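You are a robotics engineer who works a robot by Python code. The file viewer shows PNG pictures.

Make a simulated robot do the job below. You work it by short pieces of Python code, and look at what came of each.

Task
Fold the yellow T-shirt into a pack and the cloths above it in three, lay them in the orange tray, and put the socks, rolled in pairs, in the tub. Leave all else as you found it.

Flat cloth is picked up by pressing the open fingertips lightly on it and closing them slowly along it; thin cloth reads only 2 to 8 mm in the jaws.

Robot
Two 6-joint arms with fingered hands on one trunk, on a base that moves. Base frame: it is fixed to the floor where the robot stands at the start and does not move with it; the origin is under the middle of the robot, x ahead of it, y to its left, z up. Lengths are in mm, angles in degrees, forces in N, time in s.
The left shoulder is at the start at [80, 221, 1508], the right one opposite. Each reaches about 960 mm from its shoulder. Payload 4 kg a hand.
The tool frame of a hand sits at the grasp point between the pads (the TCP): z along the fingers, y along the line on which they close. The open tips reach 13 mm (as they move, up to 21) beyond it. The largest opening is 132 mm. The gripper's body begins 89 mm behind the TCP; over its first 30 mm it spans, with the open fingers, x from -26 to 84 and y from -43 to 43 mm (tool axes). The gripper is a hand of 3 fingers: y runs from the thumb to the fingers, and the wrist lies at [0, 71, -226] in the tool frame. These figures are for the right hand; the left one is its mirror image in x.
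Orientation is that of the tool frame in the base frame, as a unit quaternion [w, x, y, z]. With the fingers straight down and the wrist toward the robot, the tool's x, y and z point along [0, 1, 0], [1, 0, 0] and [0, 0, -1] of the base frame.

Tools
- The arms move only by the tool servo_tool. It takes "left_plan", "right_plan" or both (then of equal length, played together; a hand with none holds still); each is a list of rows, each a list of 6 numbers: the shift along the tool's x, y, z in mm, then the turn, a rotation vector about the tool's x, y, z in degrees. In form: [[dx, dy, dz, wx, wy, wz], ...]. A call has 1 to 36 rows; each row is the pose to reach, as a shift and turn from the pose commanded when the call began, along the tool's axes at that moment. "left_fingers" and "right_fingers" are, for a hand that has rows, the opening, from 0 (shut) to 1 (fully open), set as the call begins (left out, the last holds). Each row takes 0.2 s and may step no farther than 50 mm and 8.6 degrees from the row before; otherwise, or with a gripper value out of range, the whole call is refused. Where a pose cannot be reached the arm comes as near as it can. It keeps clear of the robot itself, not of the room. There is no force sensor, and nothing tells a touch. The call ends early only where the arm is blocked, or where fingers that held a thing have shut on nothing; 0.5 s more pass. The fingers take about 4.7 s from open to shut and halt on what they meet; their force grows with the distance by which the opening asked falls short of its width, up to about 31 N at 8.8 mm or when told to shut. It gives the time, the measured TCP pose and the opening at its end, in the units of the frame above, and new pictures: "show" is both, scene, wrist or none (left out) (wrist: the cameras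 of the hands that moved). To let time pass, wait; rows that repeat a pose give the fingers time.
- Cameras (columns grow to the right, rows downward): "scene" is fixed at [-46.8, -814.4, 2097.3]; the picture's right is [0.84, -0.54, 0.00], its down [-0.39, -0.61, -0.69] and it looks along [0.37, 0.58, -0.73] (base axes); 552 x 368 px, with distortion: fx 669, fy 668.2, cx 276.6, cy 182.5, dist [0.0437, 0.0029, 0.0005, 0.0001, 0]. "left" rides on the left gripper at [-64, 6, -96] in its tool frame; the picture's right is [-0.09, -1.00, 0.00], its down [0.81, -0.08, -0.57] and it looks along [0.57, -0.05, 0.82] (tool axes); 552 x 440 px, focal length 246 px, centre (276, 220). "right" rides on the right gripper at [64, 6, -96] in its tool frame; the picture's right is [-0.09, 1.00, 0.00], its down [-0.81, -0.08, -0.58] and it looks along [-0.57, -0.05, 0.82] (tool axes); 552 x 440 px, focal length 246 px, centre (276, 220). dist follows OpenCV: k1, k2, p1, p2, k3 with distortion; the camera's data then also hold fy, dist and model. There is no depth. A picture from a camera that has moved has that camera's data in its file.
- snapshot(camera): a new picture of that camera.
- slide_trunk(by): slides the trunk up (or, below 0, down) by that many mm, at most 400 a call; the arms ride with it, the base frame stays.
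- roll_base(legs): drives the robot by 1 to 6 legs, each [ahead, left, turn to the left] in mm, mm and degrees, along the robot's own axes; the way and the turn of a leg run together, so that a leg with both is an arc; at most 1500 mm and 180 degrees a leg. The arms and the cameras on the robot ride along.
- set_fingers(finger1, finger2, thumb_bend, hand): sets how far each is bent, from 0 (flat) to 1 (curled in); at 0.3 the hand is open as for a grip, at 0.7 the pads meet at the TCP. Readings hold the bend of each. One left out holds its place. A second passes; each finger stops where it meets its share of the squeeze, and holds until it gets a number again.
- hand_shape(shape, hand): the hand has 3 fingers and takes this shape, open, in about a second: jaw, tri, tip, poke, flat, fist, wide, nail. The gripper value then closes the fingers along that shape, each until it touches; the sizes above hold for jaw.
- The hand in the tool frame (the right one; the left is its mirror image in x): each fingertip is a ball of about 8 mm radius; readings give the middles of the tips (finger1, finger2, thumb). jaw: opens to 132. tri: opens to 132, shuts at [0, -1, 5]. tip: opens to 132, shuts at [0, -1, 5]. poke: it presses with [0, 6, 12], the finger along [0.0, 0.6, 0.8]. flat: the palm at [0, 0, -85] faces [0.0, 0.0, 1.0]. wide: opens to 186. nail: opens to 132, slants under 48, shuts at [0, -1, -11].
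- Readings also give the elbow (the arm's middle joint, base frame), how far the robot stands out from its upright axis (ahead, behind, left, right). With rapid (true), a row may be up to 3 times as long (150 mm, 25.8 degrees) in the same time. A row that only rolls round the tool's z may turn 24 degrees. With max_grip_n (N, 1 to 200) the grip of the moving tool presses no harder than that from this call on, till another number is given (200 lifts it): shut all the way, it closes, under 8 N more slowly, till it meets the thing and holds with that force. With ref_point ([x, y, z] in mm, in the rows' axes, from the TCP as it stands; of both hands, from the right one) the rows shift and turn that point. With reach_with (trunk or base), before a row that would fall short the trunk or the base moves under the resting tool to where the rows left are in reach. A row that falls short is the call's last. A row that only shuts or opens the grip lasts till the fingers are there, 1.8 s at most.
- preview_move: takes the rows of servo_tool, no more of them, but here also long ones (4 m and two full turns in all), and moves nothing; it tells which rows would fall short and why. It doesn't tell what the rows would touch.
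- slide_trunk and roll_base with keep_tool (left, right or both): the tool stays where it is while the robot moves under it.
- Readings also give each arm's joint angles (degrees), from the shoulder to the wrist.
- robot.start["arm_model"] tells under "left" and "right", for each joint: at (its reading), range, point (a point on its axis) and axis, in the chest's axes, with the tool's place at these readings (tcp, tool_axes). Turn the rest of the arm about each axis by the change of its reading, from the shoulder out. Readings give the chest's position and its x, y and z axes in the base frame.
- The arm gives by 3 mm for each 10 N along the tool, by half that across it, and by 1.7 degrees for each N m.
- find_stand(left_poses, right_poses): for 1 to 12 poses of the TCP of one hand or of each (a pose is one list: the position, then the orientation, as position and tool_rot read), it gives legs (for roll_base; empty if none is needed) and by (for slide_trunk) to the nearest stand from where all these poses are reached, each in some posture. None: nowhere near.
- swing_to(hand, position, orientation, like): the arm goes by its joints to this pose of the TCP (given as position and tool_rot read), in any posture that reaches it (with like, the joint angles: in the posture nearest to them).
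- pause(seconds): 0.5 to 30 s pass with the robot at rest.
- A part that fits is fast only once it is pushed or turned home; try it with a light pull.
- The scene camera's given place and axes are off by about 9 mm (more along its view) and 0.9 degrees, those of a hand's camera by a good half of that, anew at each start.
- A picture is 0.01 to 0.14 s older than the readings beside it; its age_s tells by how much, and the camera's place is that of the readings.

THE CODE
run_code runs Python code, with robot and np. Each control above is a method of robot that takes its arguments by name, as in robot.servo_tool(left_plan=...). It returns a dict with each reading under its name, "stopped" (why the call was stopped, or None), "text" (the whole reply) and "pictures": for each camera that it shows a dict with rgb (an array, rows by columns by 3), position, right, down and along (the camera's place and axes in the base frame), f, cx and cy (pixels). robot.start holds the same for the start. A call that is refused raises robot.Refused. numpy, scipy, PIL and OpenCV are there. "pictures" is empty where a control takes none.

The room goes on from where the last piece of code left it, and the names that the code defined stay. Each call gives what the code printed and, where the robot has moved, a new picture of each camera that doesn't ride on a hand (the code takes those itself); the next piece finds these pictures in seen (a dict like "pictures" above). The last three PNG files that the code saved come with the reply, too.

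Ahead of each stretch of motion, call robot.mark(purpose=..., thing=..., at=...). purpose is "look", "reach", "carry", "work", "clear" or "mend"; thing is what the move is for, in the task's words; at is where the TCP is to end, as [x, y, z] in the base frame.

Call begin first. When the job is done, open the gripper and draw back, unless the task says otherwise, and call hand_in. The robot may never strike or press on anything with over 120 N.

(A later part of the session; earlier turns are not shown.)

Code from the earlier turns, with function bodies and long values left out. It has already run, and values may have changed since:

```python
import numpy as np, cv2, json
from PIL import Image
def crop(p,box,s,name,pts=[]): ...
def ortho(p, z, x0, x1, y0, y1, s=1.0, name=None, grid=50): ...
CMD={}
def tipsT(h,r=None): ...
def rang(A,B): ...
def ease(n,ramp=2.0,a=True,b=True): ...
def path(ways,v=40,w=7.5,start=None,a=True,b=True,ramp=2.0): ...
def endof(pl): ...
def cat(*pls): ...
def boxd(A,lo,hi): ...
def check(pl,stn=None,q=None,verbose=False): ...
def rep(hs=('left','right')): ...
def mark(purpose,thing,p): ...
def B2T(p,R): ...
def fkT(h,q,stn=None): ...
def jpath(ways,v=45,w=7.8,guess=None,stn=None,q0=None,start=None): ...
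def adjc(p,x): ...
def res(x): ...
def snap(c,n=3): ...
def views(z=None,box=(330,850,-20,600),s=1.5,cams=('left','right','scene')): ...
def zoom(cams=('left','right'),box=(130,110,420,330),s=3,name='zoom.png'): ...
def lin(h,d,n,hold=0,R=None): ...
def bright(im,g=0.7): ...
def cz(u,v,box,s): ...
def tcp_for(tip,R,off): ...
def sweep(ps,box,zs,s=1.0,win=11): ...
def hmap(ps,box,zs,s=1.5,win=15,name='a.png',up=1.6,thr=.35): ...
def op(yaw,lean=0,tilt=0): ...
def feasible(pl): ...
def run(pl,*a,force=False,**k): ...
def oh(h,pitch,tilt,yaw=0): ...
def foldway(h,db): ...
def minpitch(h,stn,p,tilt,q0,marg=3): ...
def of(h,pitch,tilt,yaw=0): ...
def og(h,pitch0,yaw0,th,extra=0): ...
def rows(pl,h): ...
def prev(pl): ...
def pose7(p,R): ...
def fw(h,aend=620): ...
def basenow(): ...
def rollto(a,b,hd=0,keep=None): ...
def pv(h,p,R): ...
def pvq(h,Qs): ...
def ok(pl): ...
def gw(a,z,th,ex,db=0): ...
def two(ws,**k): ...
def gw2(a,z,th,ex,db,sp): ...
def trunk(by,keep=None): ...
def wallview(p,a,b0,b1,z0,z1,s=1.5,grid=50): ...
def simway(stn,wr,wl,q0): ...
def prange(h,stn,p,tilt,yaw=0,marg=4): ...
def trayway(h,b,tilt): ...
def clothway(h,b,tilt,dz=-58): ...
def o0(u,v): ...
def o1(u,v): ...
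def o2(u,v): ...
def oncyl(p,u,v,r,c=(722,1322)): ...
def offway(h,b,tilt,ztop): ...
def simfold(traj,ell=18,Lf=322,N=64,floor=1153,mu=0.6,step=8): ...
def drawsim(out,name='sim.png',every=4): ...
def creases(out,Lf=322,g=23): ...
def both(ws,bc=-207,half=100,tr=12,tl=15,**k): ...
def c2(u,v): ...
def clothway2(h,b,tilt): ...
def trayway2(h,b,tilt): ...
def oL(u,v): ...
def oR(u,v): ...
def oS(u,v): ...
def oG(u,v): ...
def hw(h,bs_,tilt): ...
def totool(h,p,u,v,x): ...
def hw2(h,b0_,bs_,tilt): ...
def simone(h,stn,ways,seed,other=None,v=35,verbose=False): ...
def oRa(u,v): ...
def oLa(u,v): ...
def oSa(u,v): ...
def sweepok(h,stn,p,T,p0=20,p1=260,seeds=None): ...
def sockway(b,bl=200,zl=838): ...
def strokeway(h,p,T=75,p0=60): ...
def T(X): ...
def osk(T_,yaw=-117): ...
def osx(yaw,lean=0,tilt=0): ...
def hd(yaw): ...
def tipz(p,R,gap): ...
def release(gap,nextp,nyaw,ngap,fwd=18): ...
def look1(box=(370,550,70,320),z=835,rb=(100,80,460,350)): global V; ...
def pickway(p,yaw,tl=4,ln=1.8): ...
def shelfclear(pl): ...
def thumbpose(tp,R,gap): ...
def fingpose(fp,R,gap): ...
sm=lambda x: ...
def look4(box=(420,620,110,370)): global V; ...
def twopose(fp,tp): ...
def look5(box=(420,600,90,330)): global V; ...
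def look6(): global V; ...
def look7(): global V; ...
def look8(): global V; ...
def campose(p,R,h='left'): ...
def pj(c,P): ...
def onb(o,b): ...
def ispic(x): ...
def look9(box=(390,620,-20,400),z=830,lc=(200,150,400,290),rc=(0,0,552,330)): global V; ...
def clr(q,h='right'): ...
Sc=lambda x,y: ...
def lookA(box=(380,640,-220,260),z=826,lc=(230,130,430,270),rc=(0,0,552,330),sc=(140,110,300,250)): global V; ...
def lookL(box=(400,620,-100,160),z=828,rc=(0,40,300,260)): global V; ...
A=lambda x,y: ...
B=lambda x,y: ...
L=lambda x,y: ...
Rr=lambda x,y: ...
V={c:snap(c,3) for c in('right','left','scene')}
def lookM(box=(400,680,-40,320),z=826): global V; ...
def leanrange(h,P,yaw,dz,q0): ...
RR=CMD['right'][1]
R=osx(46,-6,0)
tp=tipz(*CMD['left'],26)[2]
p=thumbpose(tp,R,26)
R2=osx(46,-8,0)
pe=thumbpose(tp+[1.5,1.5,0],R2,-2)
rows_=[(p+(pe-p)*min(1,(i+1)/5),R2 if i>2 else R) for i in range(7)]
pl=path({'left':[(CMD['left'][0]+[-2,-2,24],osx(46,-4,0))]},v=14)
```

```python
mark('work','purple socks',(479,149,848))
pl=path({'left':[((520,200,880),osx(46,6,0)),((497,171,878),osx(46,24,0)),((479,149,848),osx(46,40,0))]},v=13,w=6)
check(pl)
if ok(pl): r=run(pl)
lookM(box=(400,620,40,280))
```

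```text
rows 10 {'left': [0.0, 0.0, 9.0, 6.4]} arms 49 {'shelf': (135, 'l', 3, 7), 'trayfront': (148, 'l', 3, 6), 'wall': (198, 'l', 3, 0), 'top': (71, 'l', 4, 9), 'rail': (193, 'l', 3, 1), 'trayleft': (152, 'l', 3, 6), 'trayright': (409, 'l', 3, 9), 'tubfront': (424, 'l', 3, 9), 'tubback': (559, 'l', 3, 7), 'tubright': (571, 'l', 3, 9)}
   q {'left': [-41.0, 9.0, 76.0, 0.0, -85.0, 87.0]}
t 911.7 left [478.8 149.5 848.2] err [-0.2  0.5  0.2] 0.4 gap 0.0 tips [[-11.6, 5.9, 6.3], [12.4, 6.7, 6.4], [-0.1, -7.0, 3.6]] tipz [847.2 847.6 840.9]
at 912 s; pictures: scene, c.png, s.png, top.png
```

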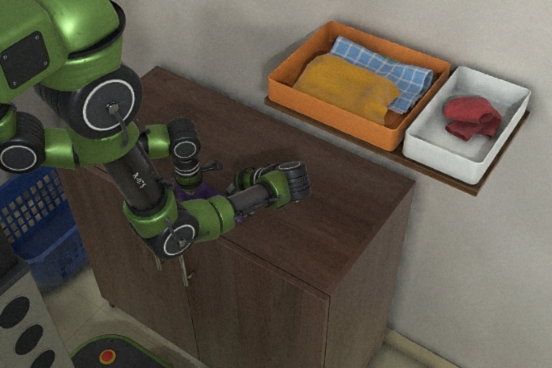

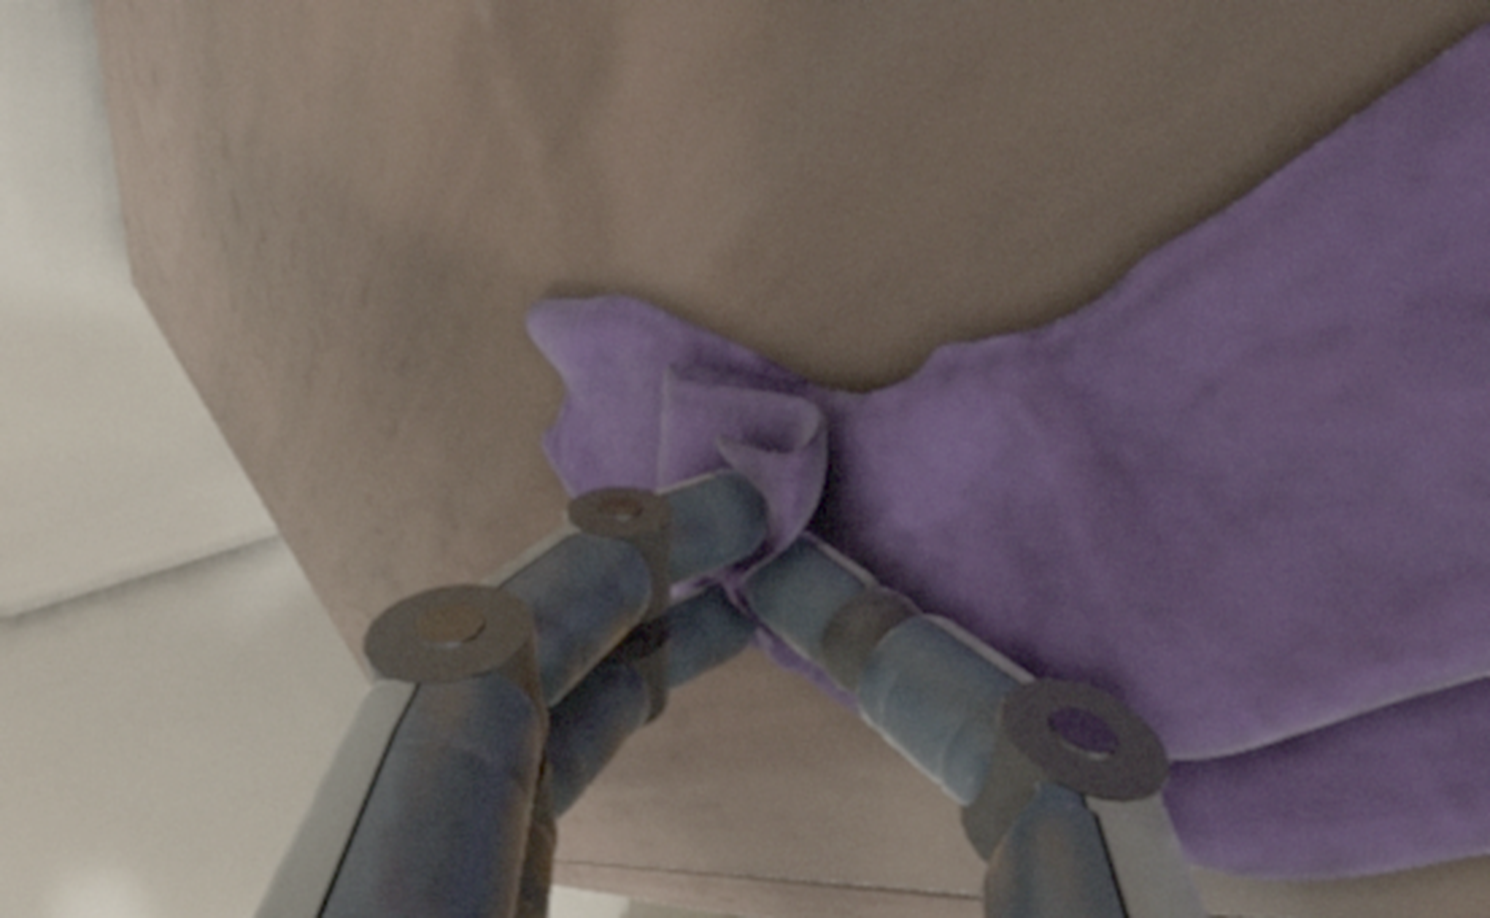

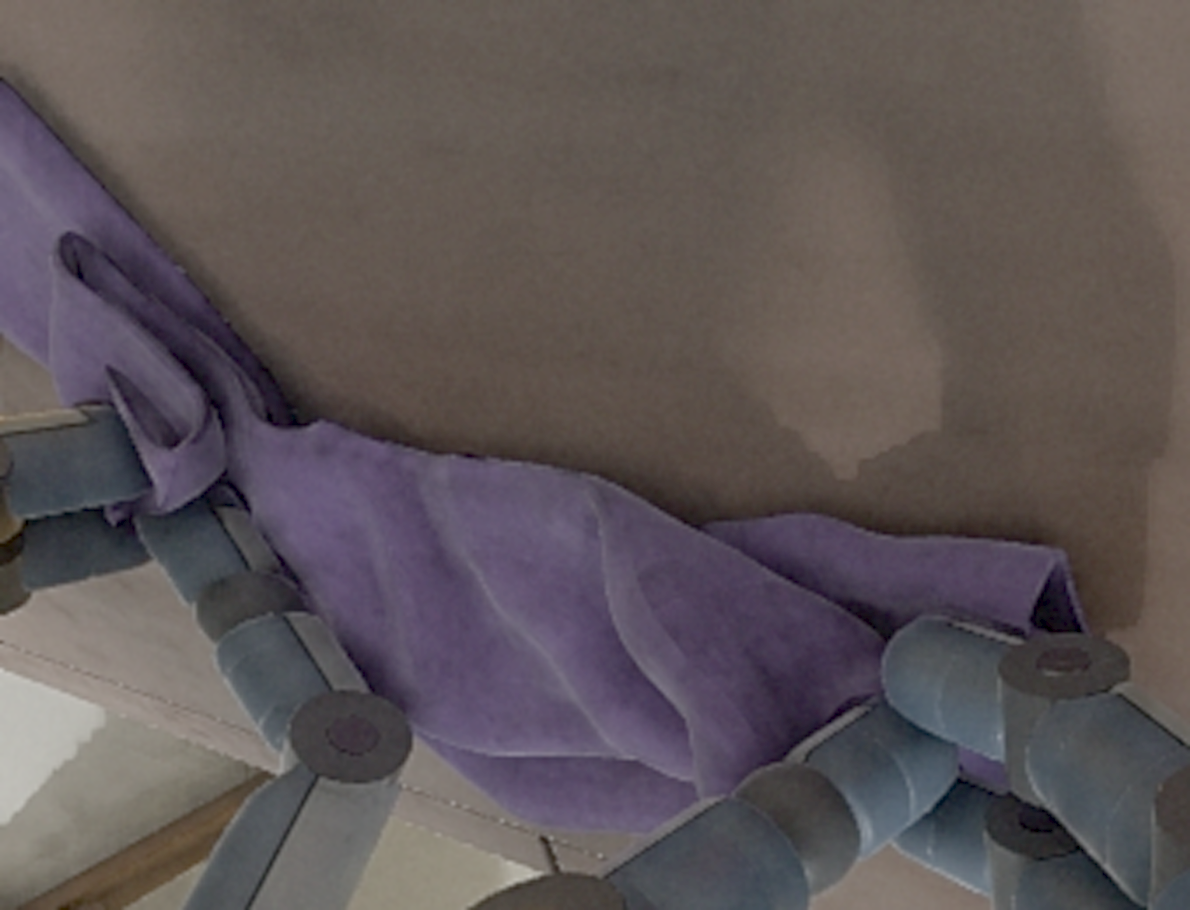

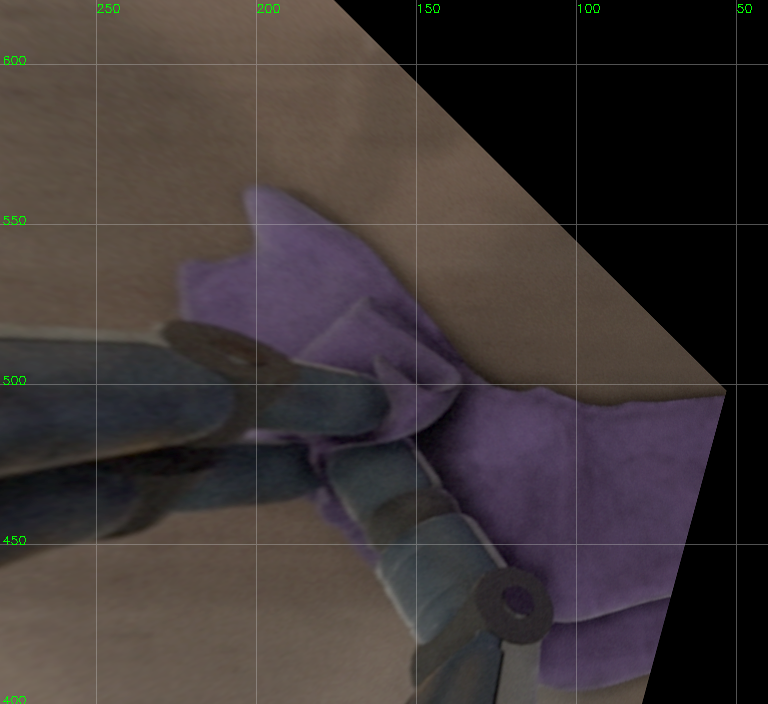

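```python
fp0=tipz(*CMD['left'],-2)[:2].mean(0); print(fp0)
d=np.array([-np.cos(np.radians(46)),-np.sin(np.radians(46)),0])
rows_=[]
for i in range(8):
    t=(i+1)/8; g=min(22,-2+5.6*(i+1)); ln=40-52*t
    R=osx(46,ln,0); fp=fp0+d*18*sm(t)+[0,0,-6*sm(min(1,1.5*t))]
    rows_.append((fingpose(fp,R,g),R))
print([tipz(p_,R_,min(22,-2+5.6*(i+1)))[2].round().tolist() for i,(p_,R_) in enumerate(rows_)])
pl={'left':rows_+[rows_[-1]]*2}; check(pl)
r=run(pl,fl=22/132,max_grip_n=200)
lookM(box=(400,620,40,280))
```

```text
[485.  155.2 848.7]
[[472.0, 142.0, 838.0], [467.0, 136.0, 836.0], [460.0, 130.0, 835.0], [454.0, 123.0, 836.0], [450.0, 119.0, 839.0], [448.0, 117.0, 843.0], [446.0, 115.0, 847.0], [446.0, 115.0, 852.0]]
rows 10 {'left': [0.0, 0.0, 12.2, 6.6]} arms 56 {'shelf': (136, 'l', 3, 1), 'trayfront': (152, 'l', 3, 1), 'wall': (234, 'l', 3, 7), 'top': (78, 'l', 4, 0), 'rail': (240, 'l', 3, 9), 'trayleft': (155, 'l', 3, 1), 'trayright': (416, 'l', 3, 0), 'tubfront': (432, 'l', 3, 0), 'tubback': (559, 'l', 3, 0), 'tubright': (580, 'l', 3, 0)}
   q {'left': [-19.0, 17.0, 63.0, 47.0, -103.0, 66.0]}
t 914.0 left [459.8 130.4 851.5] err [-0.5  0.8 -0. ] 0.3 gap 21.4 tips [[-11.6, 19.4, 4.9], [11.9, 19.1, 4.8], [0.0, -20.3, 3.9]] tipz [842.7 842.8 851.9]
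at 914 s; pictures: scene, c.png, s.png, top.png
```

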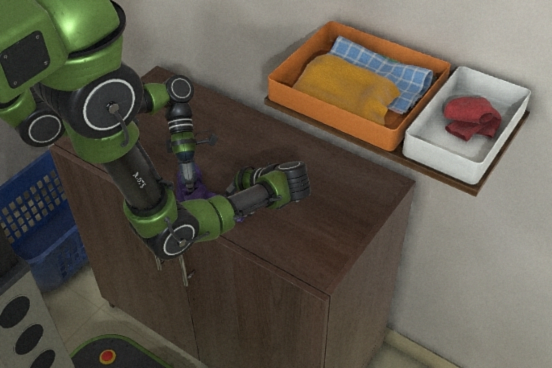

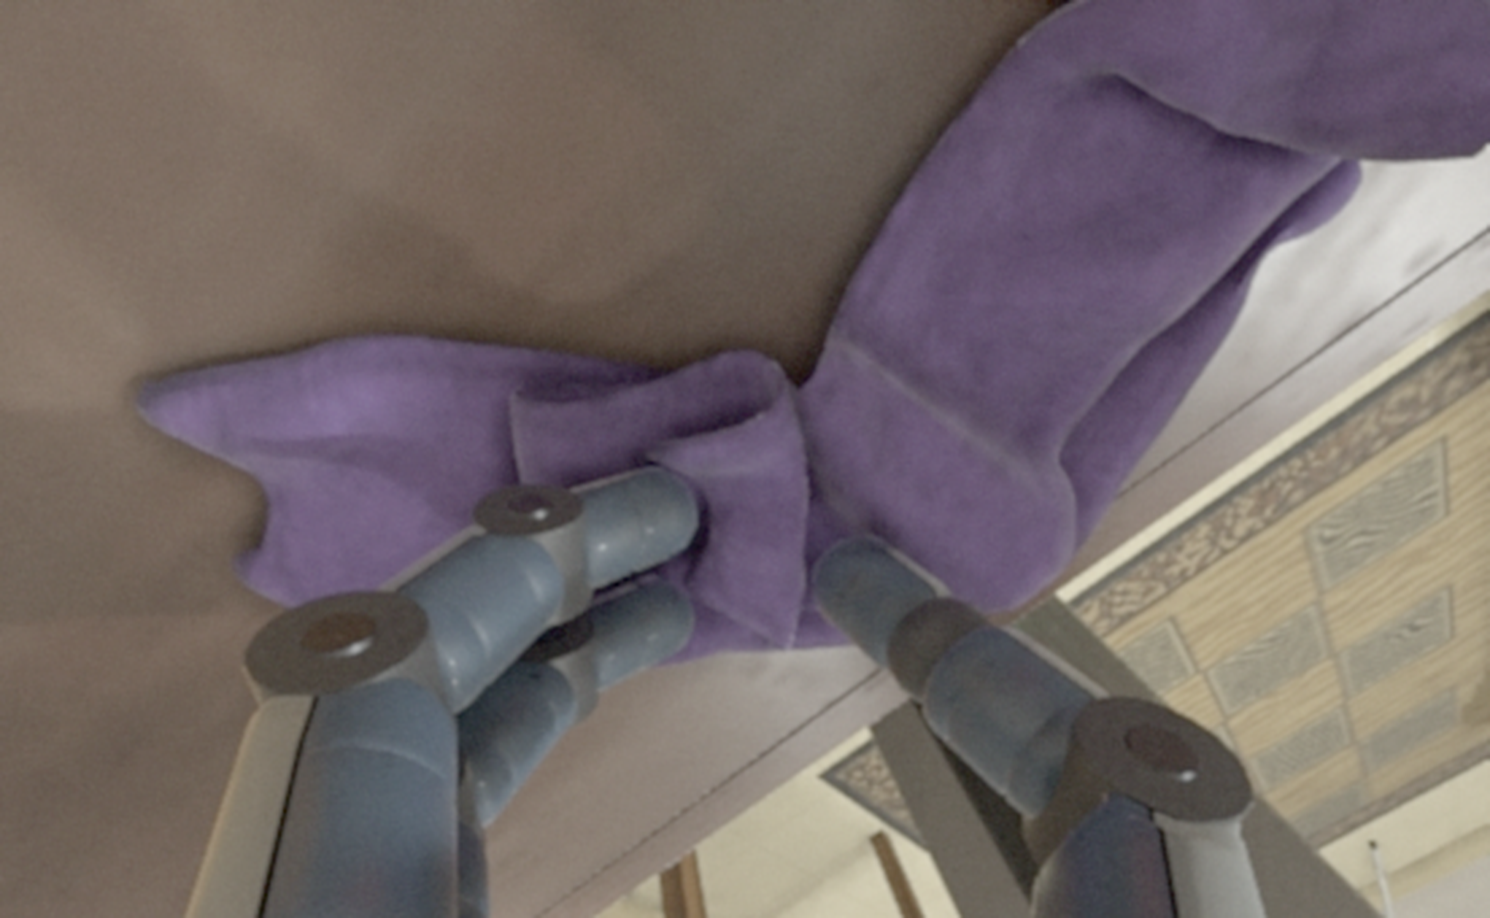

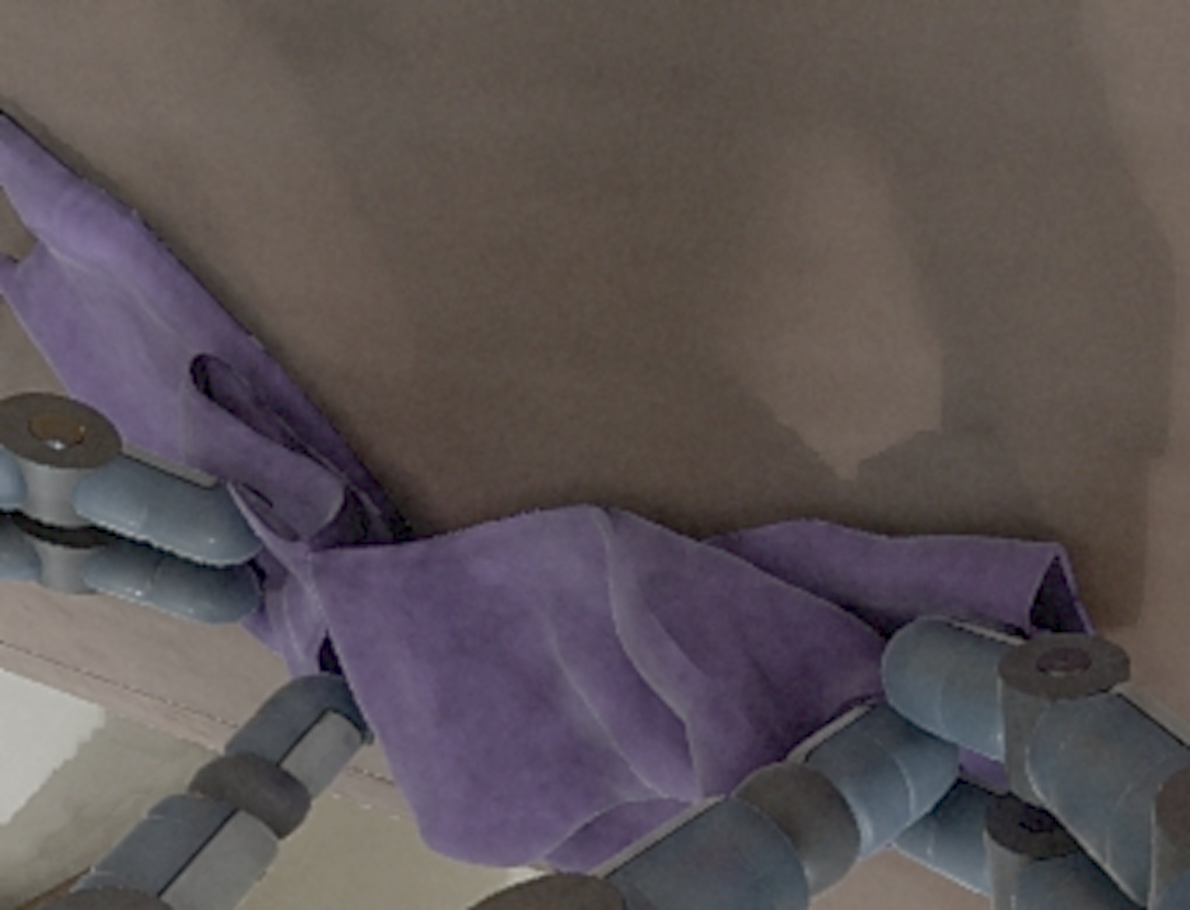

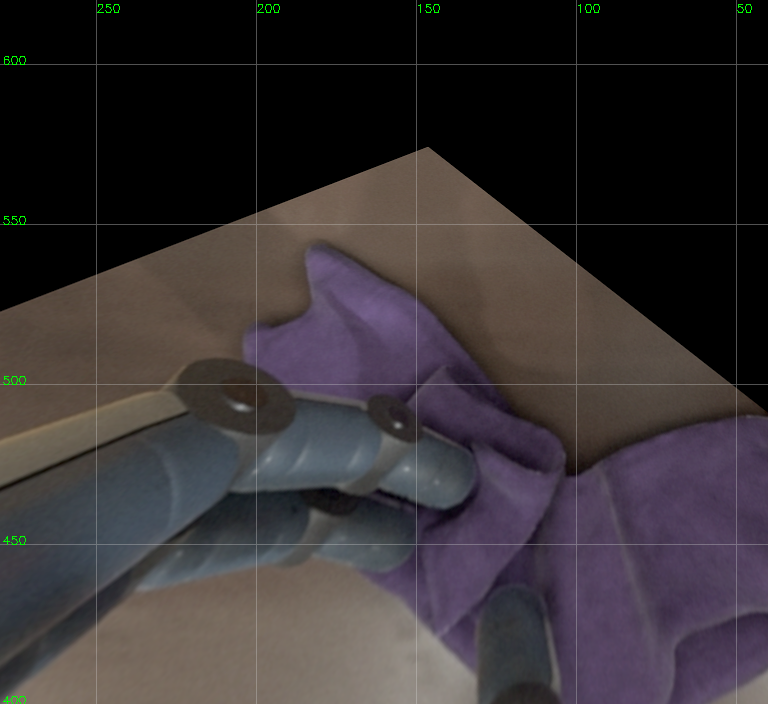

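```python
R=osx(46,-14,0)
p=fingpose((479,149,864),R,22)
pl=path({'left':[(CMD['left'][0]+[1,1,12],R),(p,R)]},v=10)
r=run(pl)
lookM(box=(400,620,40,280))
Image.fromarray(bright(crop(V['right'],(0,70,170,230),7,'s.png'),.55)).save('s.png')
```

```text
t 915.3 left [467.  137.2 872.9] err [-0.1  0.6 -0.5] 0.2 gap 21.4 tips [[-11.6, 19.4, 4.9], [11.9, 19.1, 4.8], [0.0, -20.3, 3.9]] tipz [863.4 863.6 874.1]
at 915 s; pictures: scene, c.png, top.png, s.png
```

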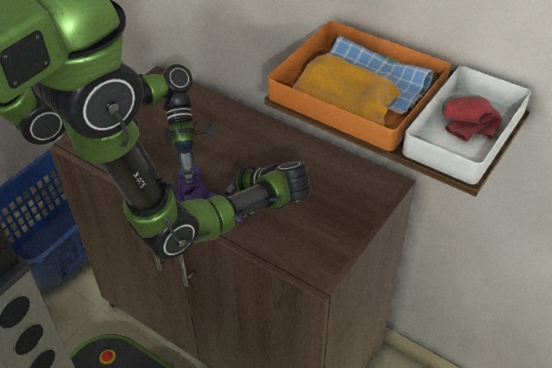

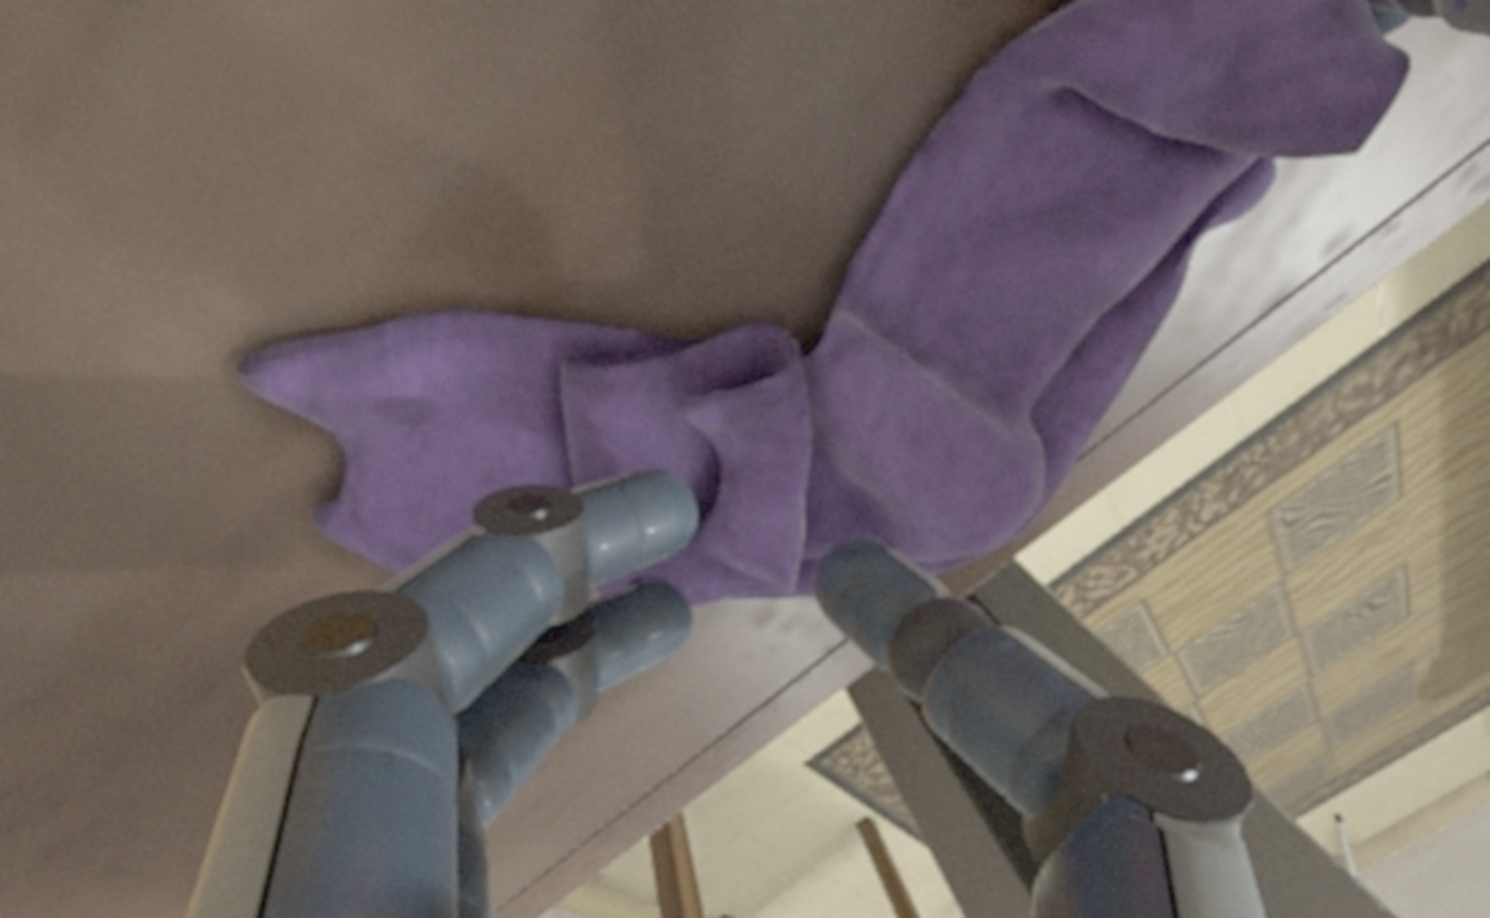

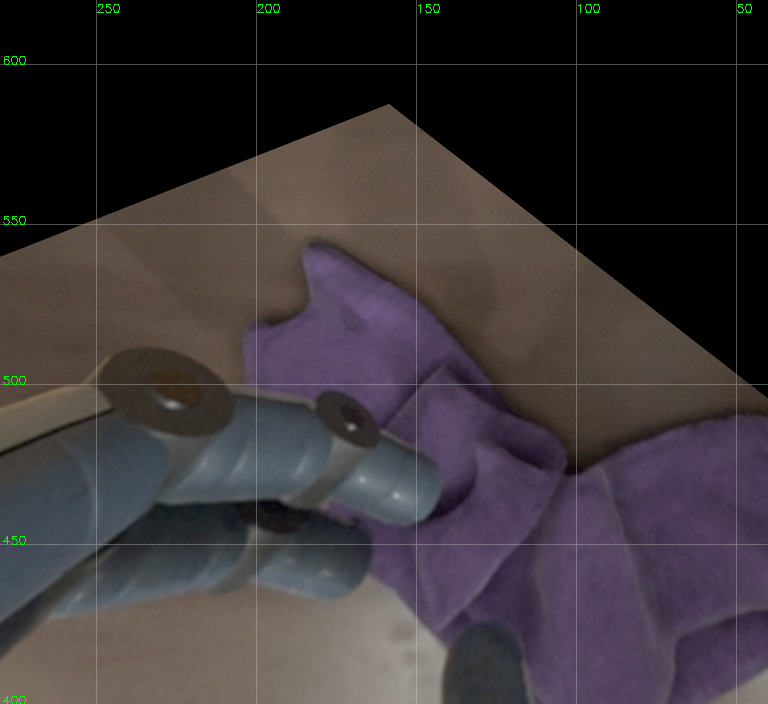

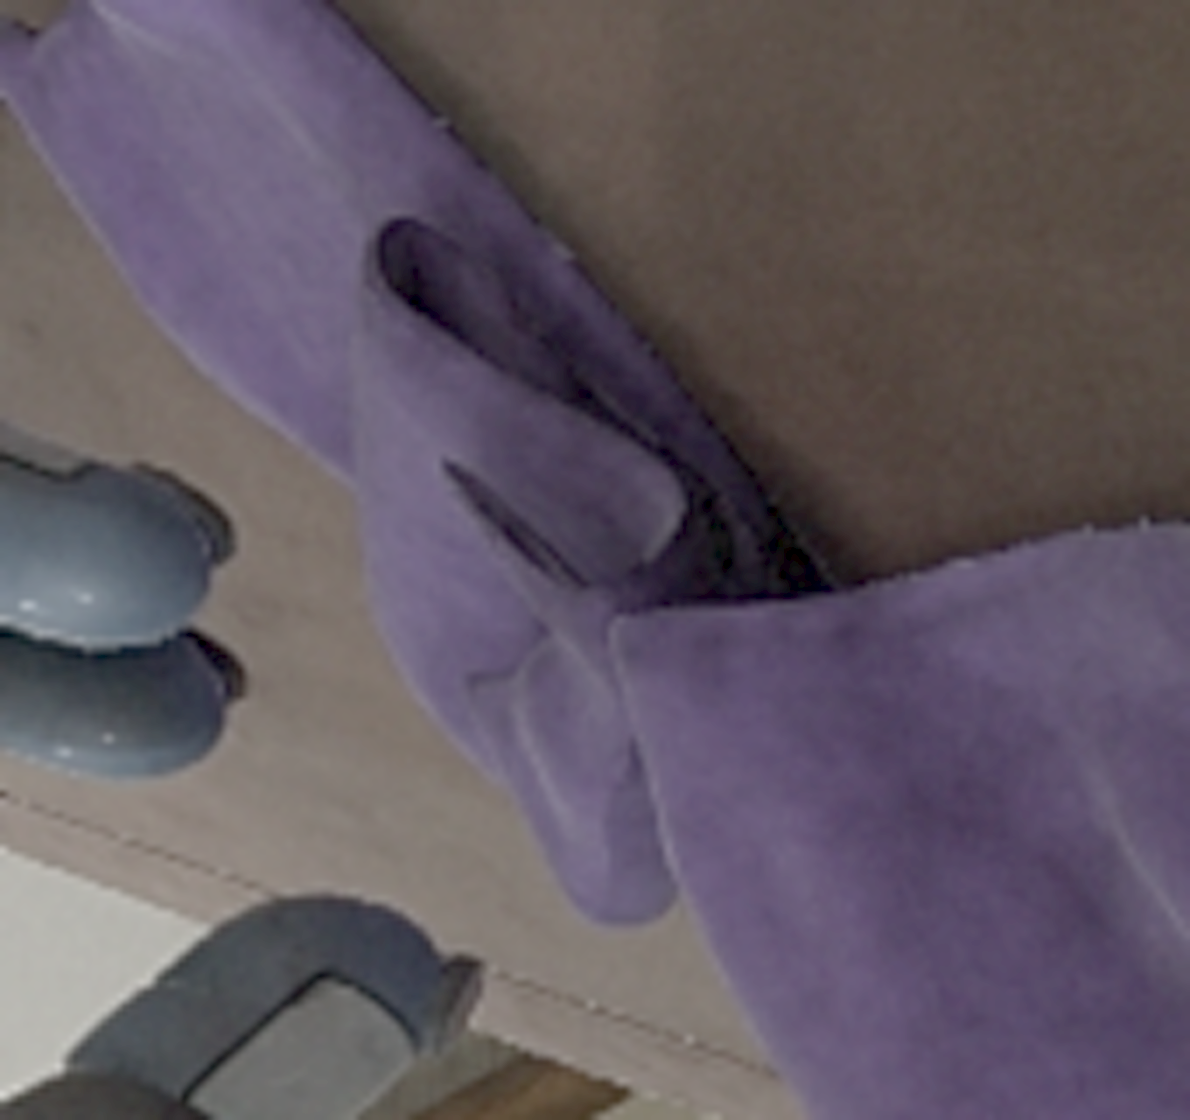

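```python
p,R,g=twopose((522,185,830.6),(500.5,162.5,830.8)); print(p,g,tipz(p,R,g))
mark('reach','purple socks',p)
pl=path({'left':[(p+[0,0,30],R),(p,R)]},v=[18,9])
check(pl); r=run(pl,fl=g/132)
Image.fromarray(bright(snap('left',2)['rgb'][80:300,150:420],.55)).resize((1080,880),Image.LANCZOS).save('a.png')
r=run({'left':lin('left',[0,0,0],4,0)},fl=0,max_grip_n=10)
pl=path({'left':[(CMD['left'][0]+[2,2,18],osx(46,6,0))]},v=12)
r=run(pl)
lookM(box=(400,620,40,280))
Image.fromarray(bright(crop(V['right'],(0,50,170,230),6,'s.png'),.55)).save('s.png')
```

```text
[511.3 173.8 835.3] 14.821375290947536 [[513.3 193.3 830.6]
 [530.7 176.7 830.6]
 [500.4 162.3 831. ]]
rows 8 {'left': [0.0, 0.0, 8.6, 5.1]} arms 99 {'shelf': (200, 'l', 3, 3), 'trayfront': (211, 'l', 3, 3), 'wall': (216, 'l', 3, 4), 'top': (85, 'l', 4, 7), 'rail': (205, 'l', 3, 2), 'trayleft': (211, 'l', 3, 3), 'trayright': (487, 'l', 6, 0), 'tubfront': (503, 'l', 6, 0), 'tubback': (569, 'l', 6, 0), 'tubright': (650, 'l', 6, 0)}
   q {'left': [-18.0, 19.0, 61.0, 35.0, -98.0, 63.0]}
t 917.2 left [511.1 174.2 836.2] err [-0.2  0.4  0.9] 0.5 gap 15.7 tips [[-11.4, 14.7, 5.5], [11.8, 15.4, 4.5], [0.1, -16.3, 3.6]] tipz [831.1 832.  832.3]
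t 919.4 left [511.5 174.3 836.6] err [0.2 0.5 1.3] 0.5 gap 0.0 tips [[-12.5, 2.0, 4.6], [11.8, 5.0, 7.2], [-0.1, -6.1, 4.1]] tipz [832.1 829.5 832.4]
t 920.7 left [513.5 176.  853.3] err [ 0.2  0.2 -0. ] 0.2 gap 0.0 tips [[-12.0, 0.6, 3.7], [11.8, 5.0, 7.2], [-0.1, -6.1, 4.1]] tipz [849.7 846.7 848.6]
at 921 s; pictures: scene, c.png, top.png, s.png
```

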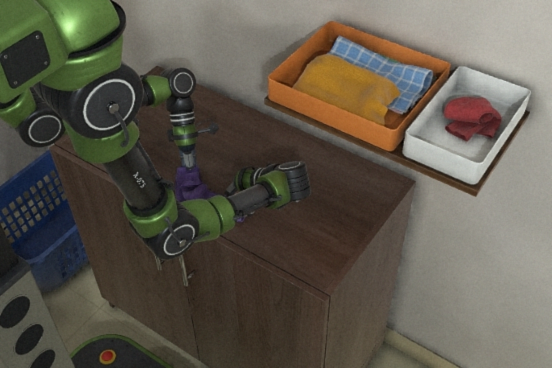

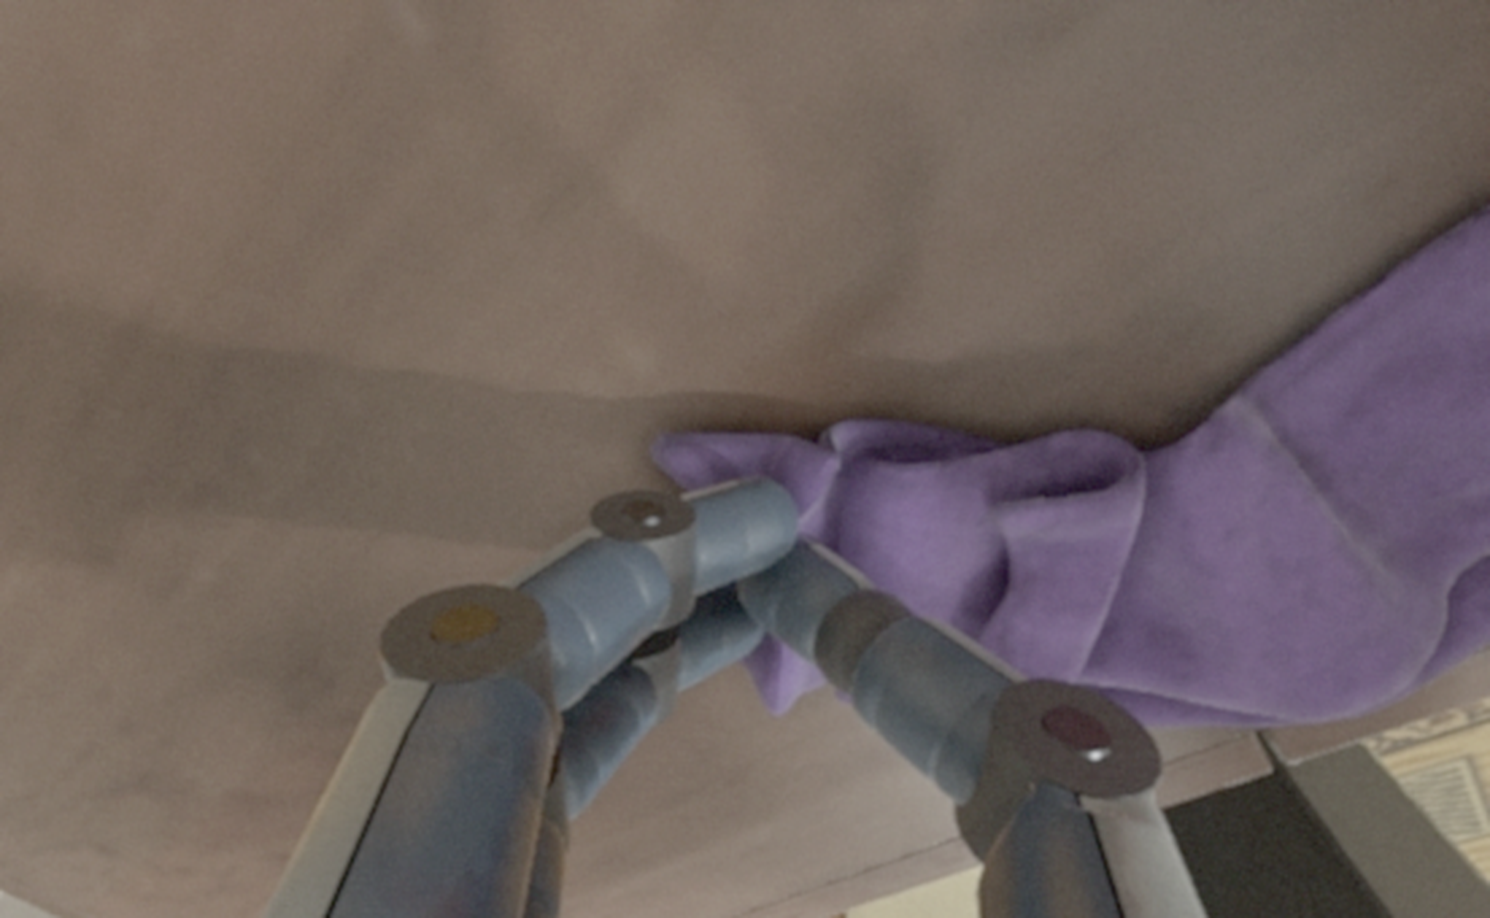

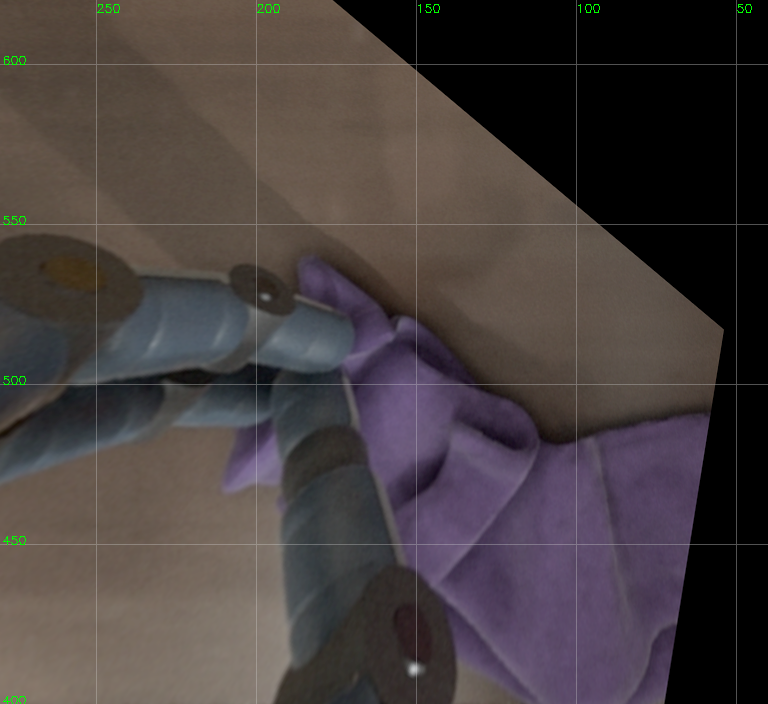

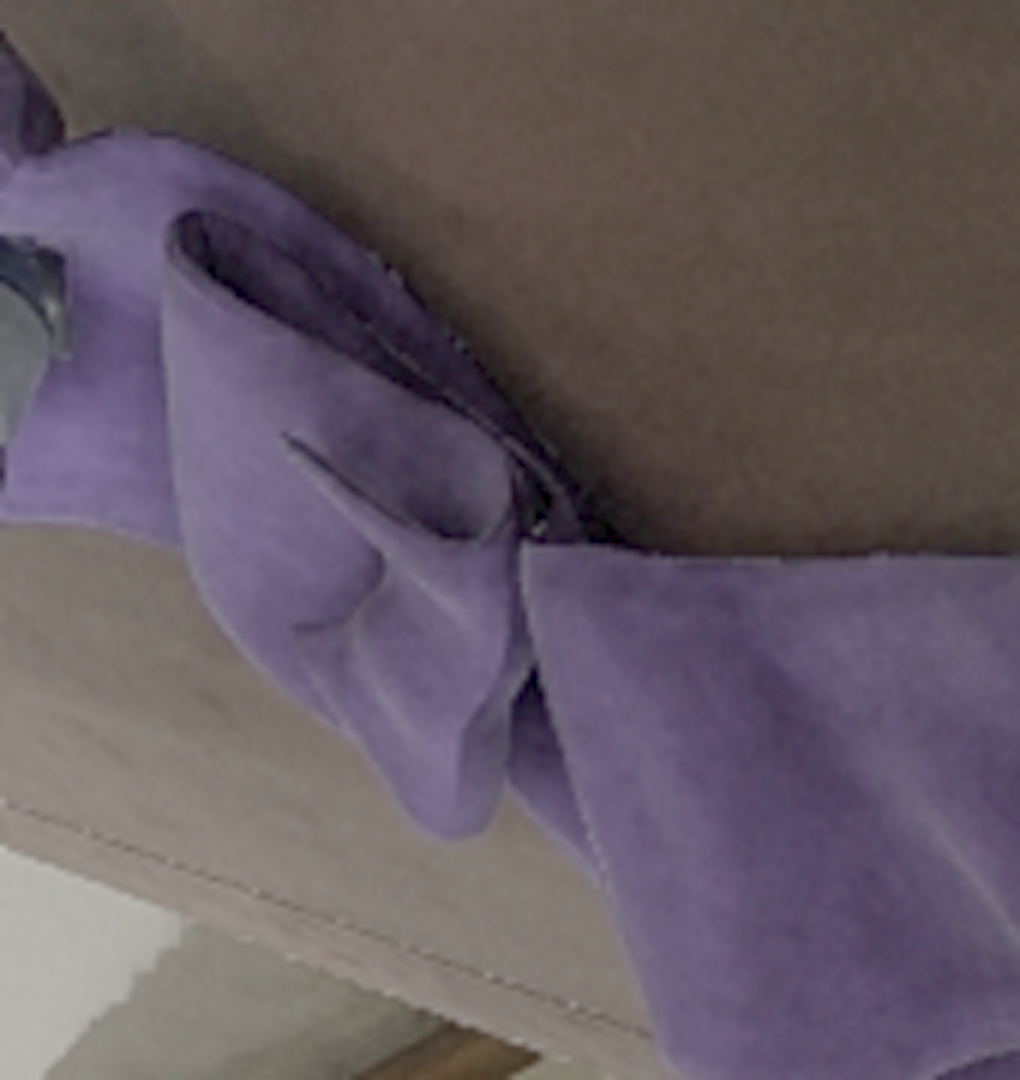

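```python
mark('work','purple socks',(536,200,848))
pl=path({'left':[((537,201,848),osx(46,-2,0))]},v=11)
r=run(pl)
lookM(box=(400,620,40,280))
Image.fromarray(bright(crop(V['right'],(0,30,230,260),4.6,'s.png'),.55)).save('s.png')
```

```text
t 922.5 left [537.1 201.6 847.8] err [ 0.1  0.6 -0.2] 0.4 gap 0.0 tips [[-12.0, 0.6, 3.7], [11.8, 5.0, 7.2], [-0.1, -6.1, 4.1]] tipz [844.1 840.4 843.9]
at 922 s; pictures: scene, c.png, top.png, s.png
```

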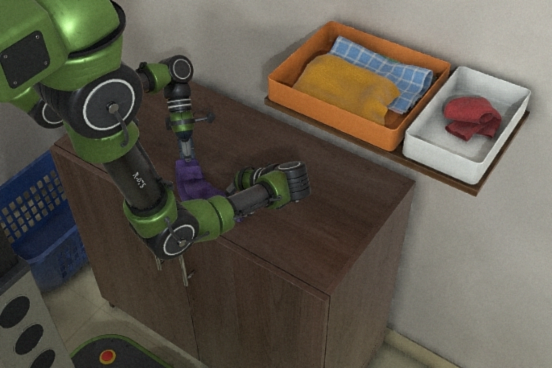

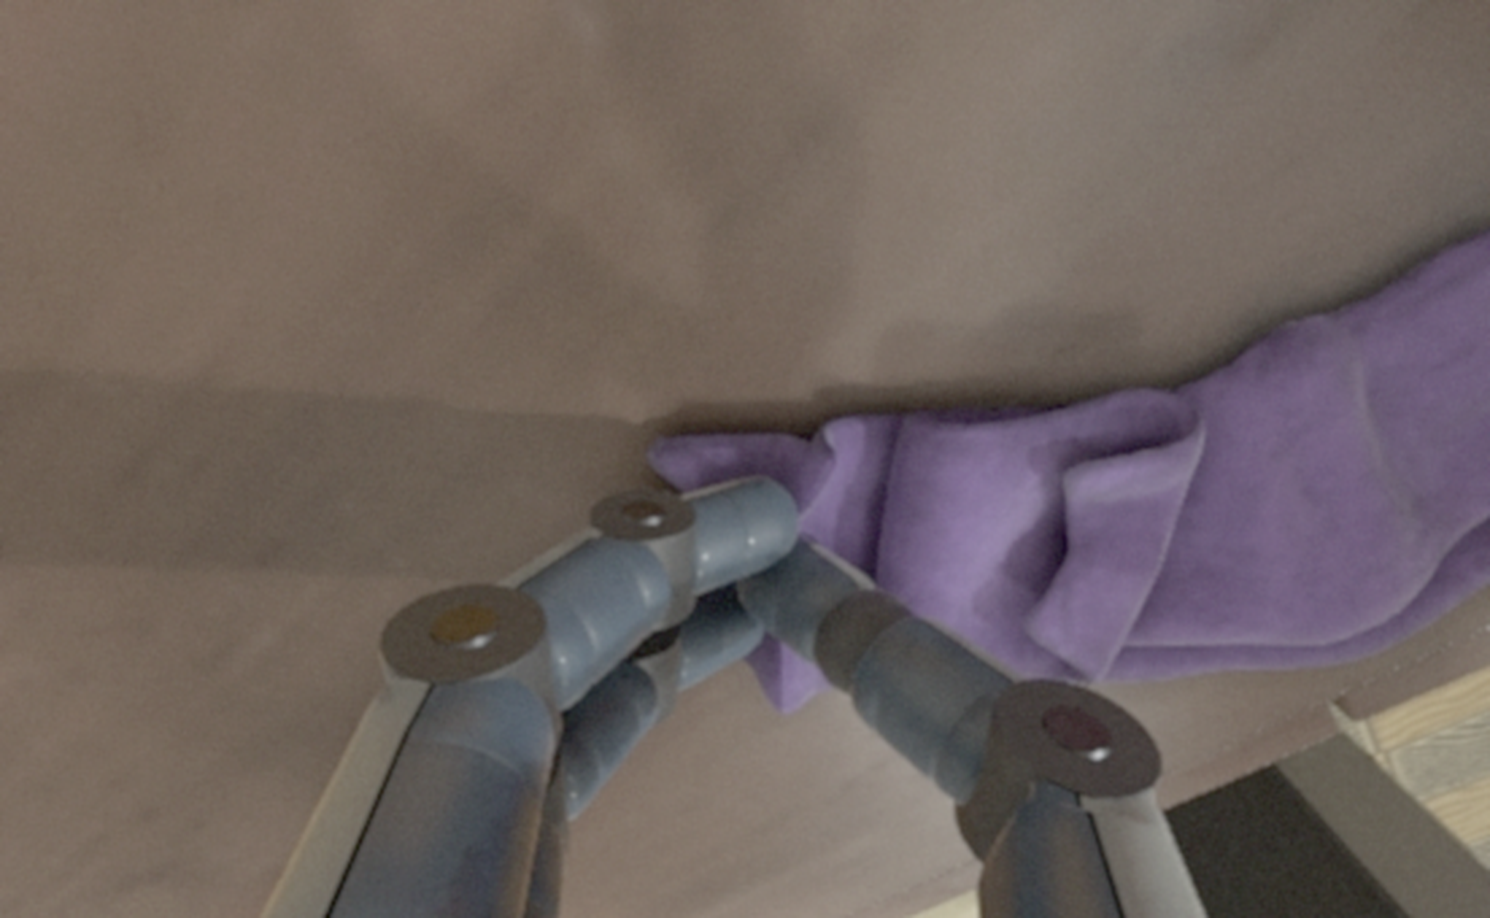

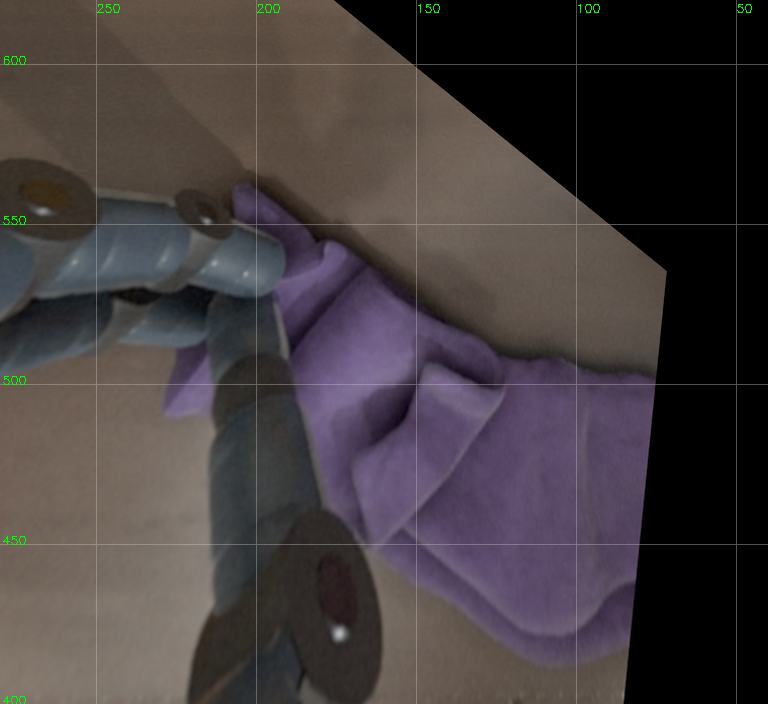

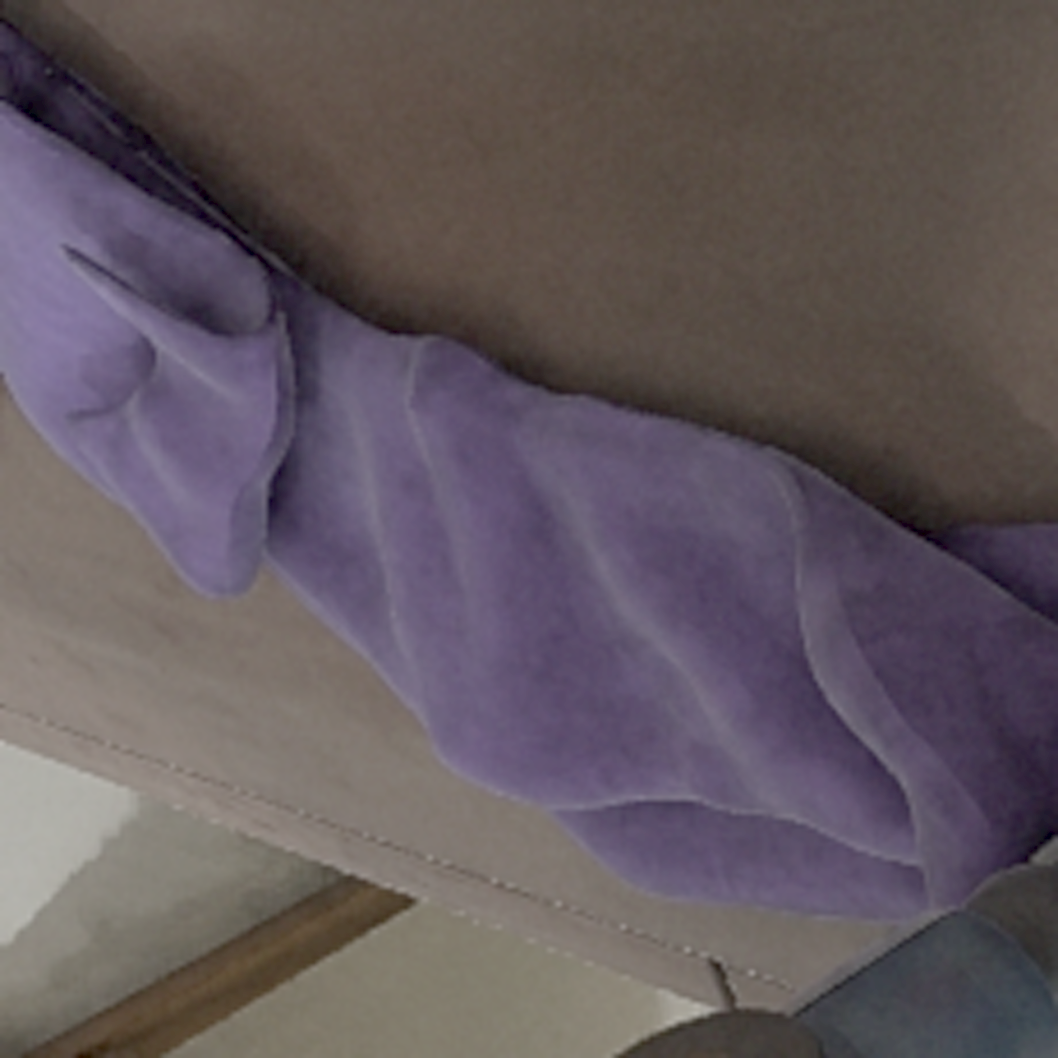

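```python
mark('work','purple socks',(510,173,858))
RR=CMD['right'][1]
plR=path({'right':[((467,-22,858),RR),((470,-60,892),osx(-85,-30,0)),((476,-130,900),osx(-85,-40,0))]},v=[8,20,24])
hold=[CMD['right']]*3
nR=len(plR['right'])+3
plL=path({'left':[((531,194,866),osx(46,6,0)),((518,181,871),osx(46,18,0)),((509,172,859),osx(46,26,0))]},v=7,w=4)
print(nR,len(plL['left']))
n=max(nR,len(plL['left']))
pl={'right':(hold+plR['right']+[plR['right'][-1]]*n)[:n],'left':(plL['left']+[plL['left'][-1]]*n)[:n]}
check(pl)
if ok(pl): r=run(pl,fr=30/132)
def lookN(box=(380,620,-60,260),rc=(40,40,340,280)):
    global V
    V={c:snap(c,3) for c in('right','left')}
    Image.fromarray(bright(V['left']['rgb'][40:320,60:520],.55)).resize((1472,896),Image.LANCZOS).save('c.png')
    Image.fromarray(bright(np.hstack([ortho(V[c],828,*box,2.6) for c in('left','right')]))).save('top.png')
    Image.fromarray(bright(crop(V['right'],rc,4,'s.png'),.55)).save('s.png')
lookN(rc=(0,60,300,300))
```

```text
12 10
rows 12 {'right': [27.0, 7.0, 0.0, 7.1], 'left': [0.0, 0.0, 12.6, 4.1]} arms 136 {'shelf': (26, 'r', 3, 8), 'trayfront': (47, 'r', 3, 7), 'wall': (187, 'l', 3, 0), 'top': (83, 'r', 4, 2), 'rail': (198, 'l', 3, 2), 'trayleft': (110, 'r', 3, 5), 'trayright': (69, 'r', 3, 11), 'tubfront': (74, 'r', 3, 11), 'tubback': (281, 'r', 3, 11), 'tubright': (184, 'r', 3, 11)}
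   q {'right': [33.0, 19.0, 55.0, 67.0, -115.0, 64.0], 'left': [-29.0, 12.0, 77.0, 14.0, -92.0, 76.0]}
PREVIEW right hand would fall short: row 10, 11, 12 (row 10: joint 5 at its end (1 is at the shoulder); short by 17.0 mm and 2.0 degrees; the last pose is in reach with the trunk moved by -550.0 mm; with reach_with the robot looks for a place from which the rows are in reach)
left fingertips at the last pose, as now bent (base frame): [[410.0, 360.0, 856.0], [389.0, 373.0, 855.0], [397.0, 358.0, 853.0]]
right fingertips at the last pose, as now bent (base frame): [[498.0, 77.0, 892.0], [476.0, 68.0, 896
at 922 s; pictures: scene, c.png, top.png, s.png
```

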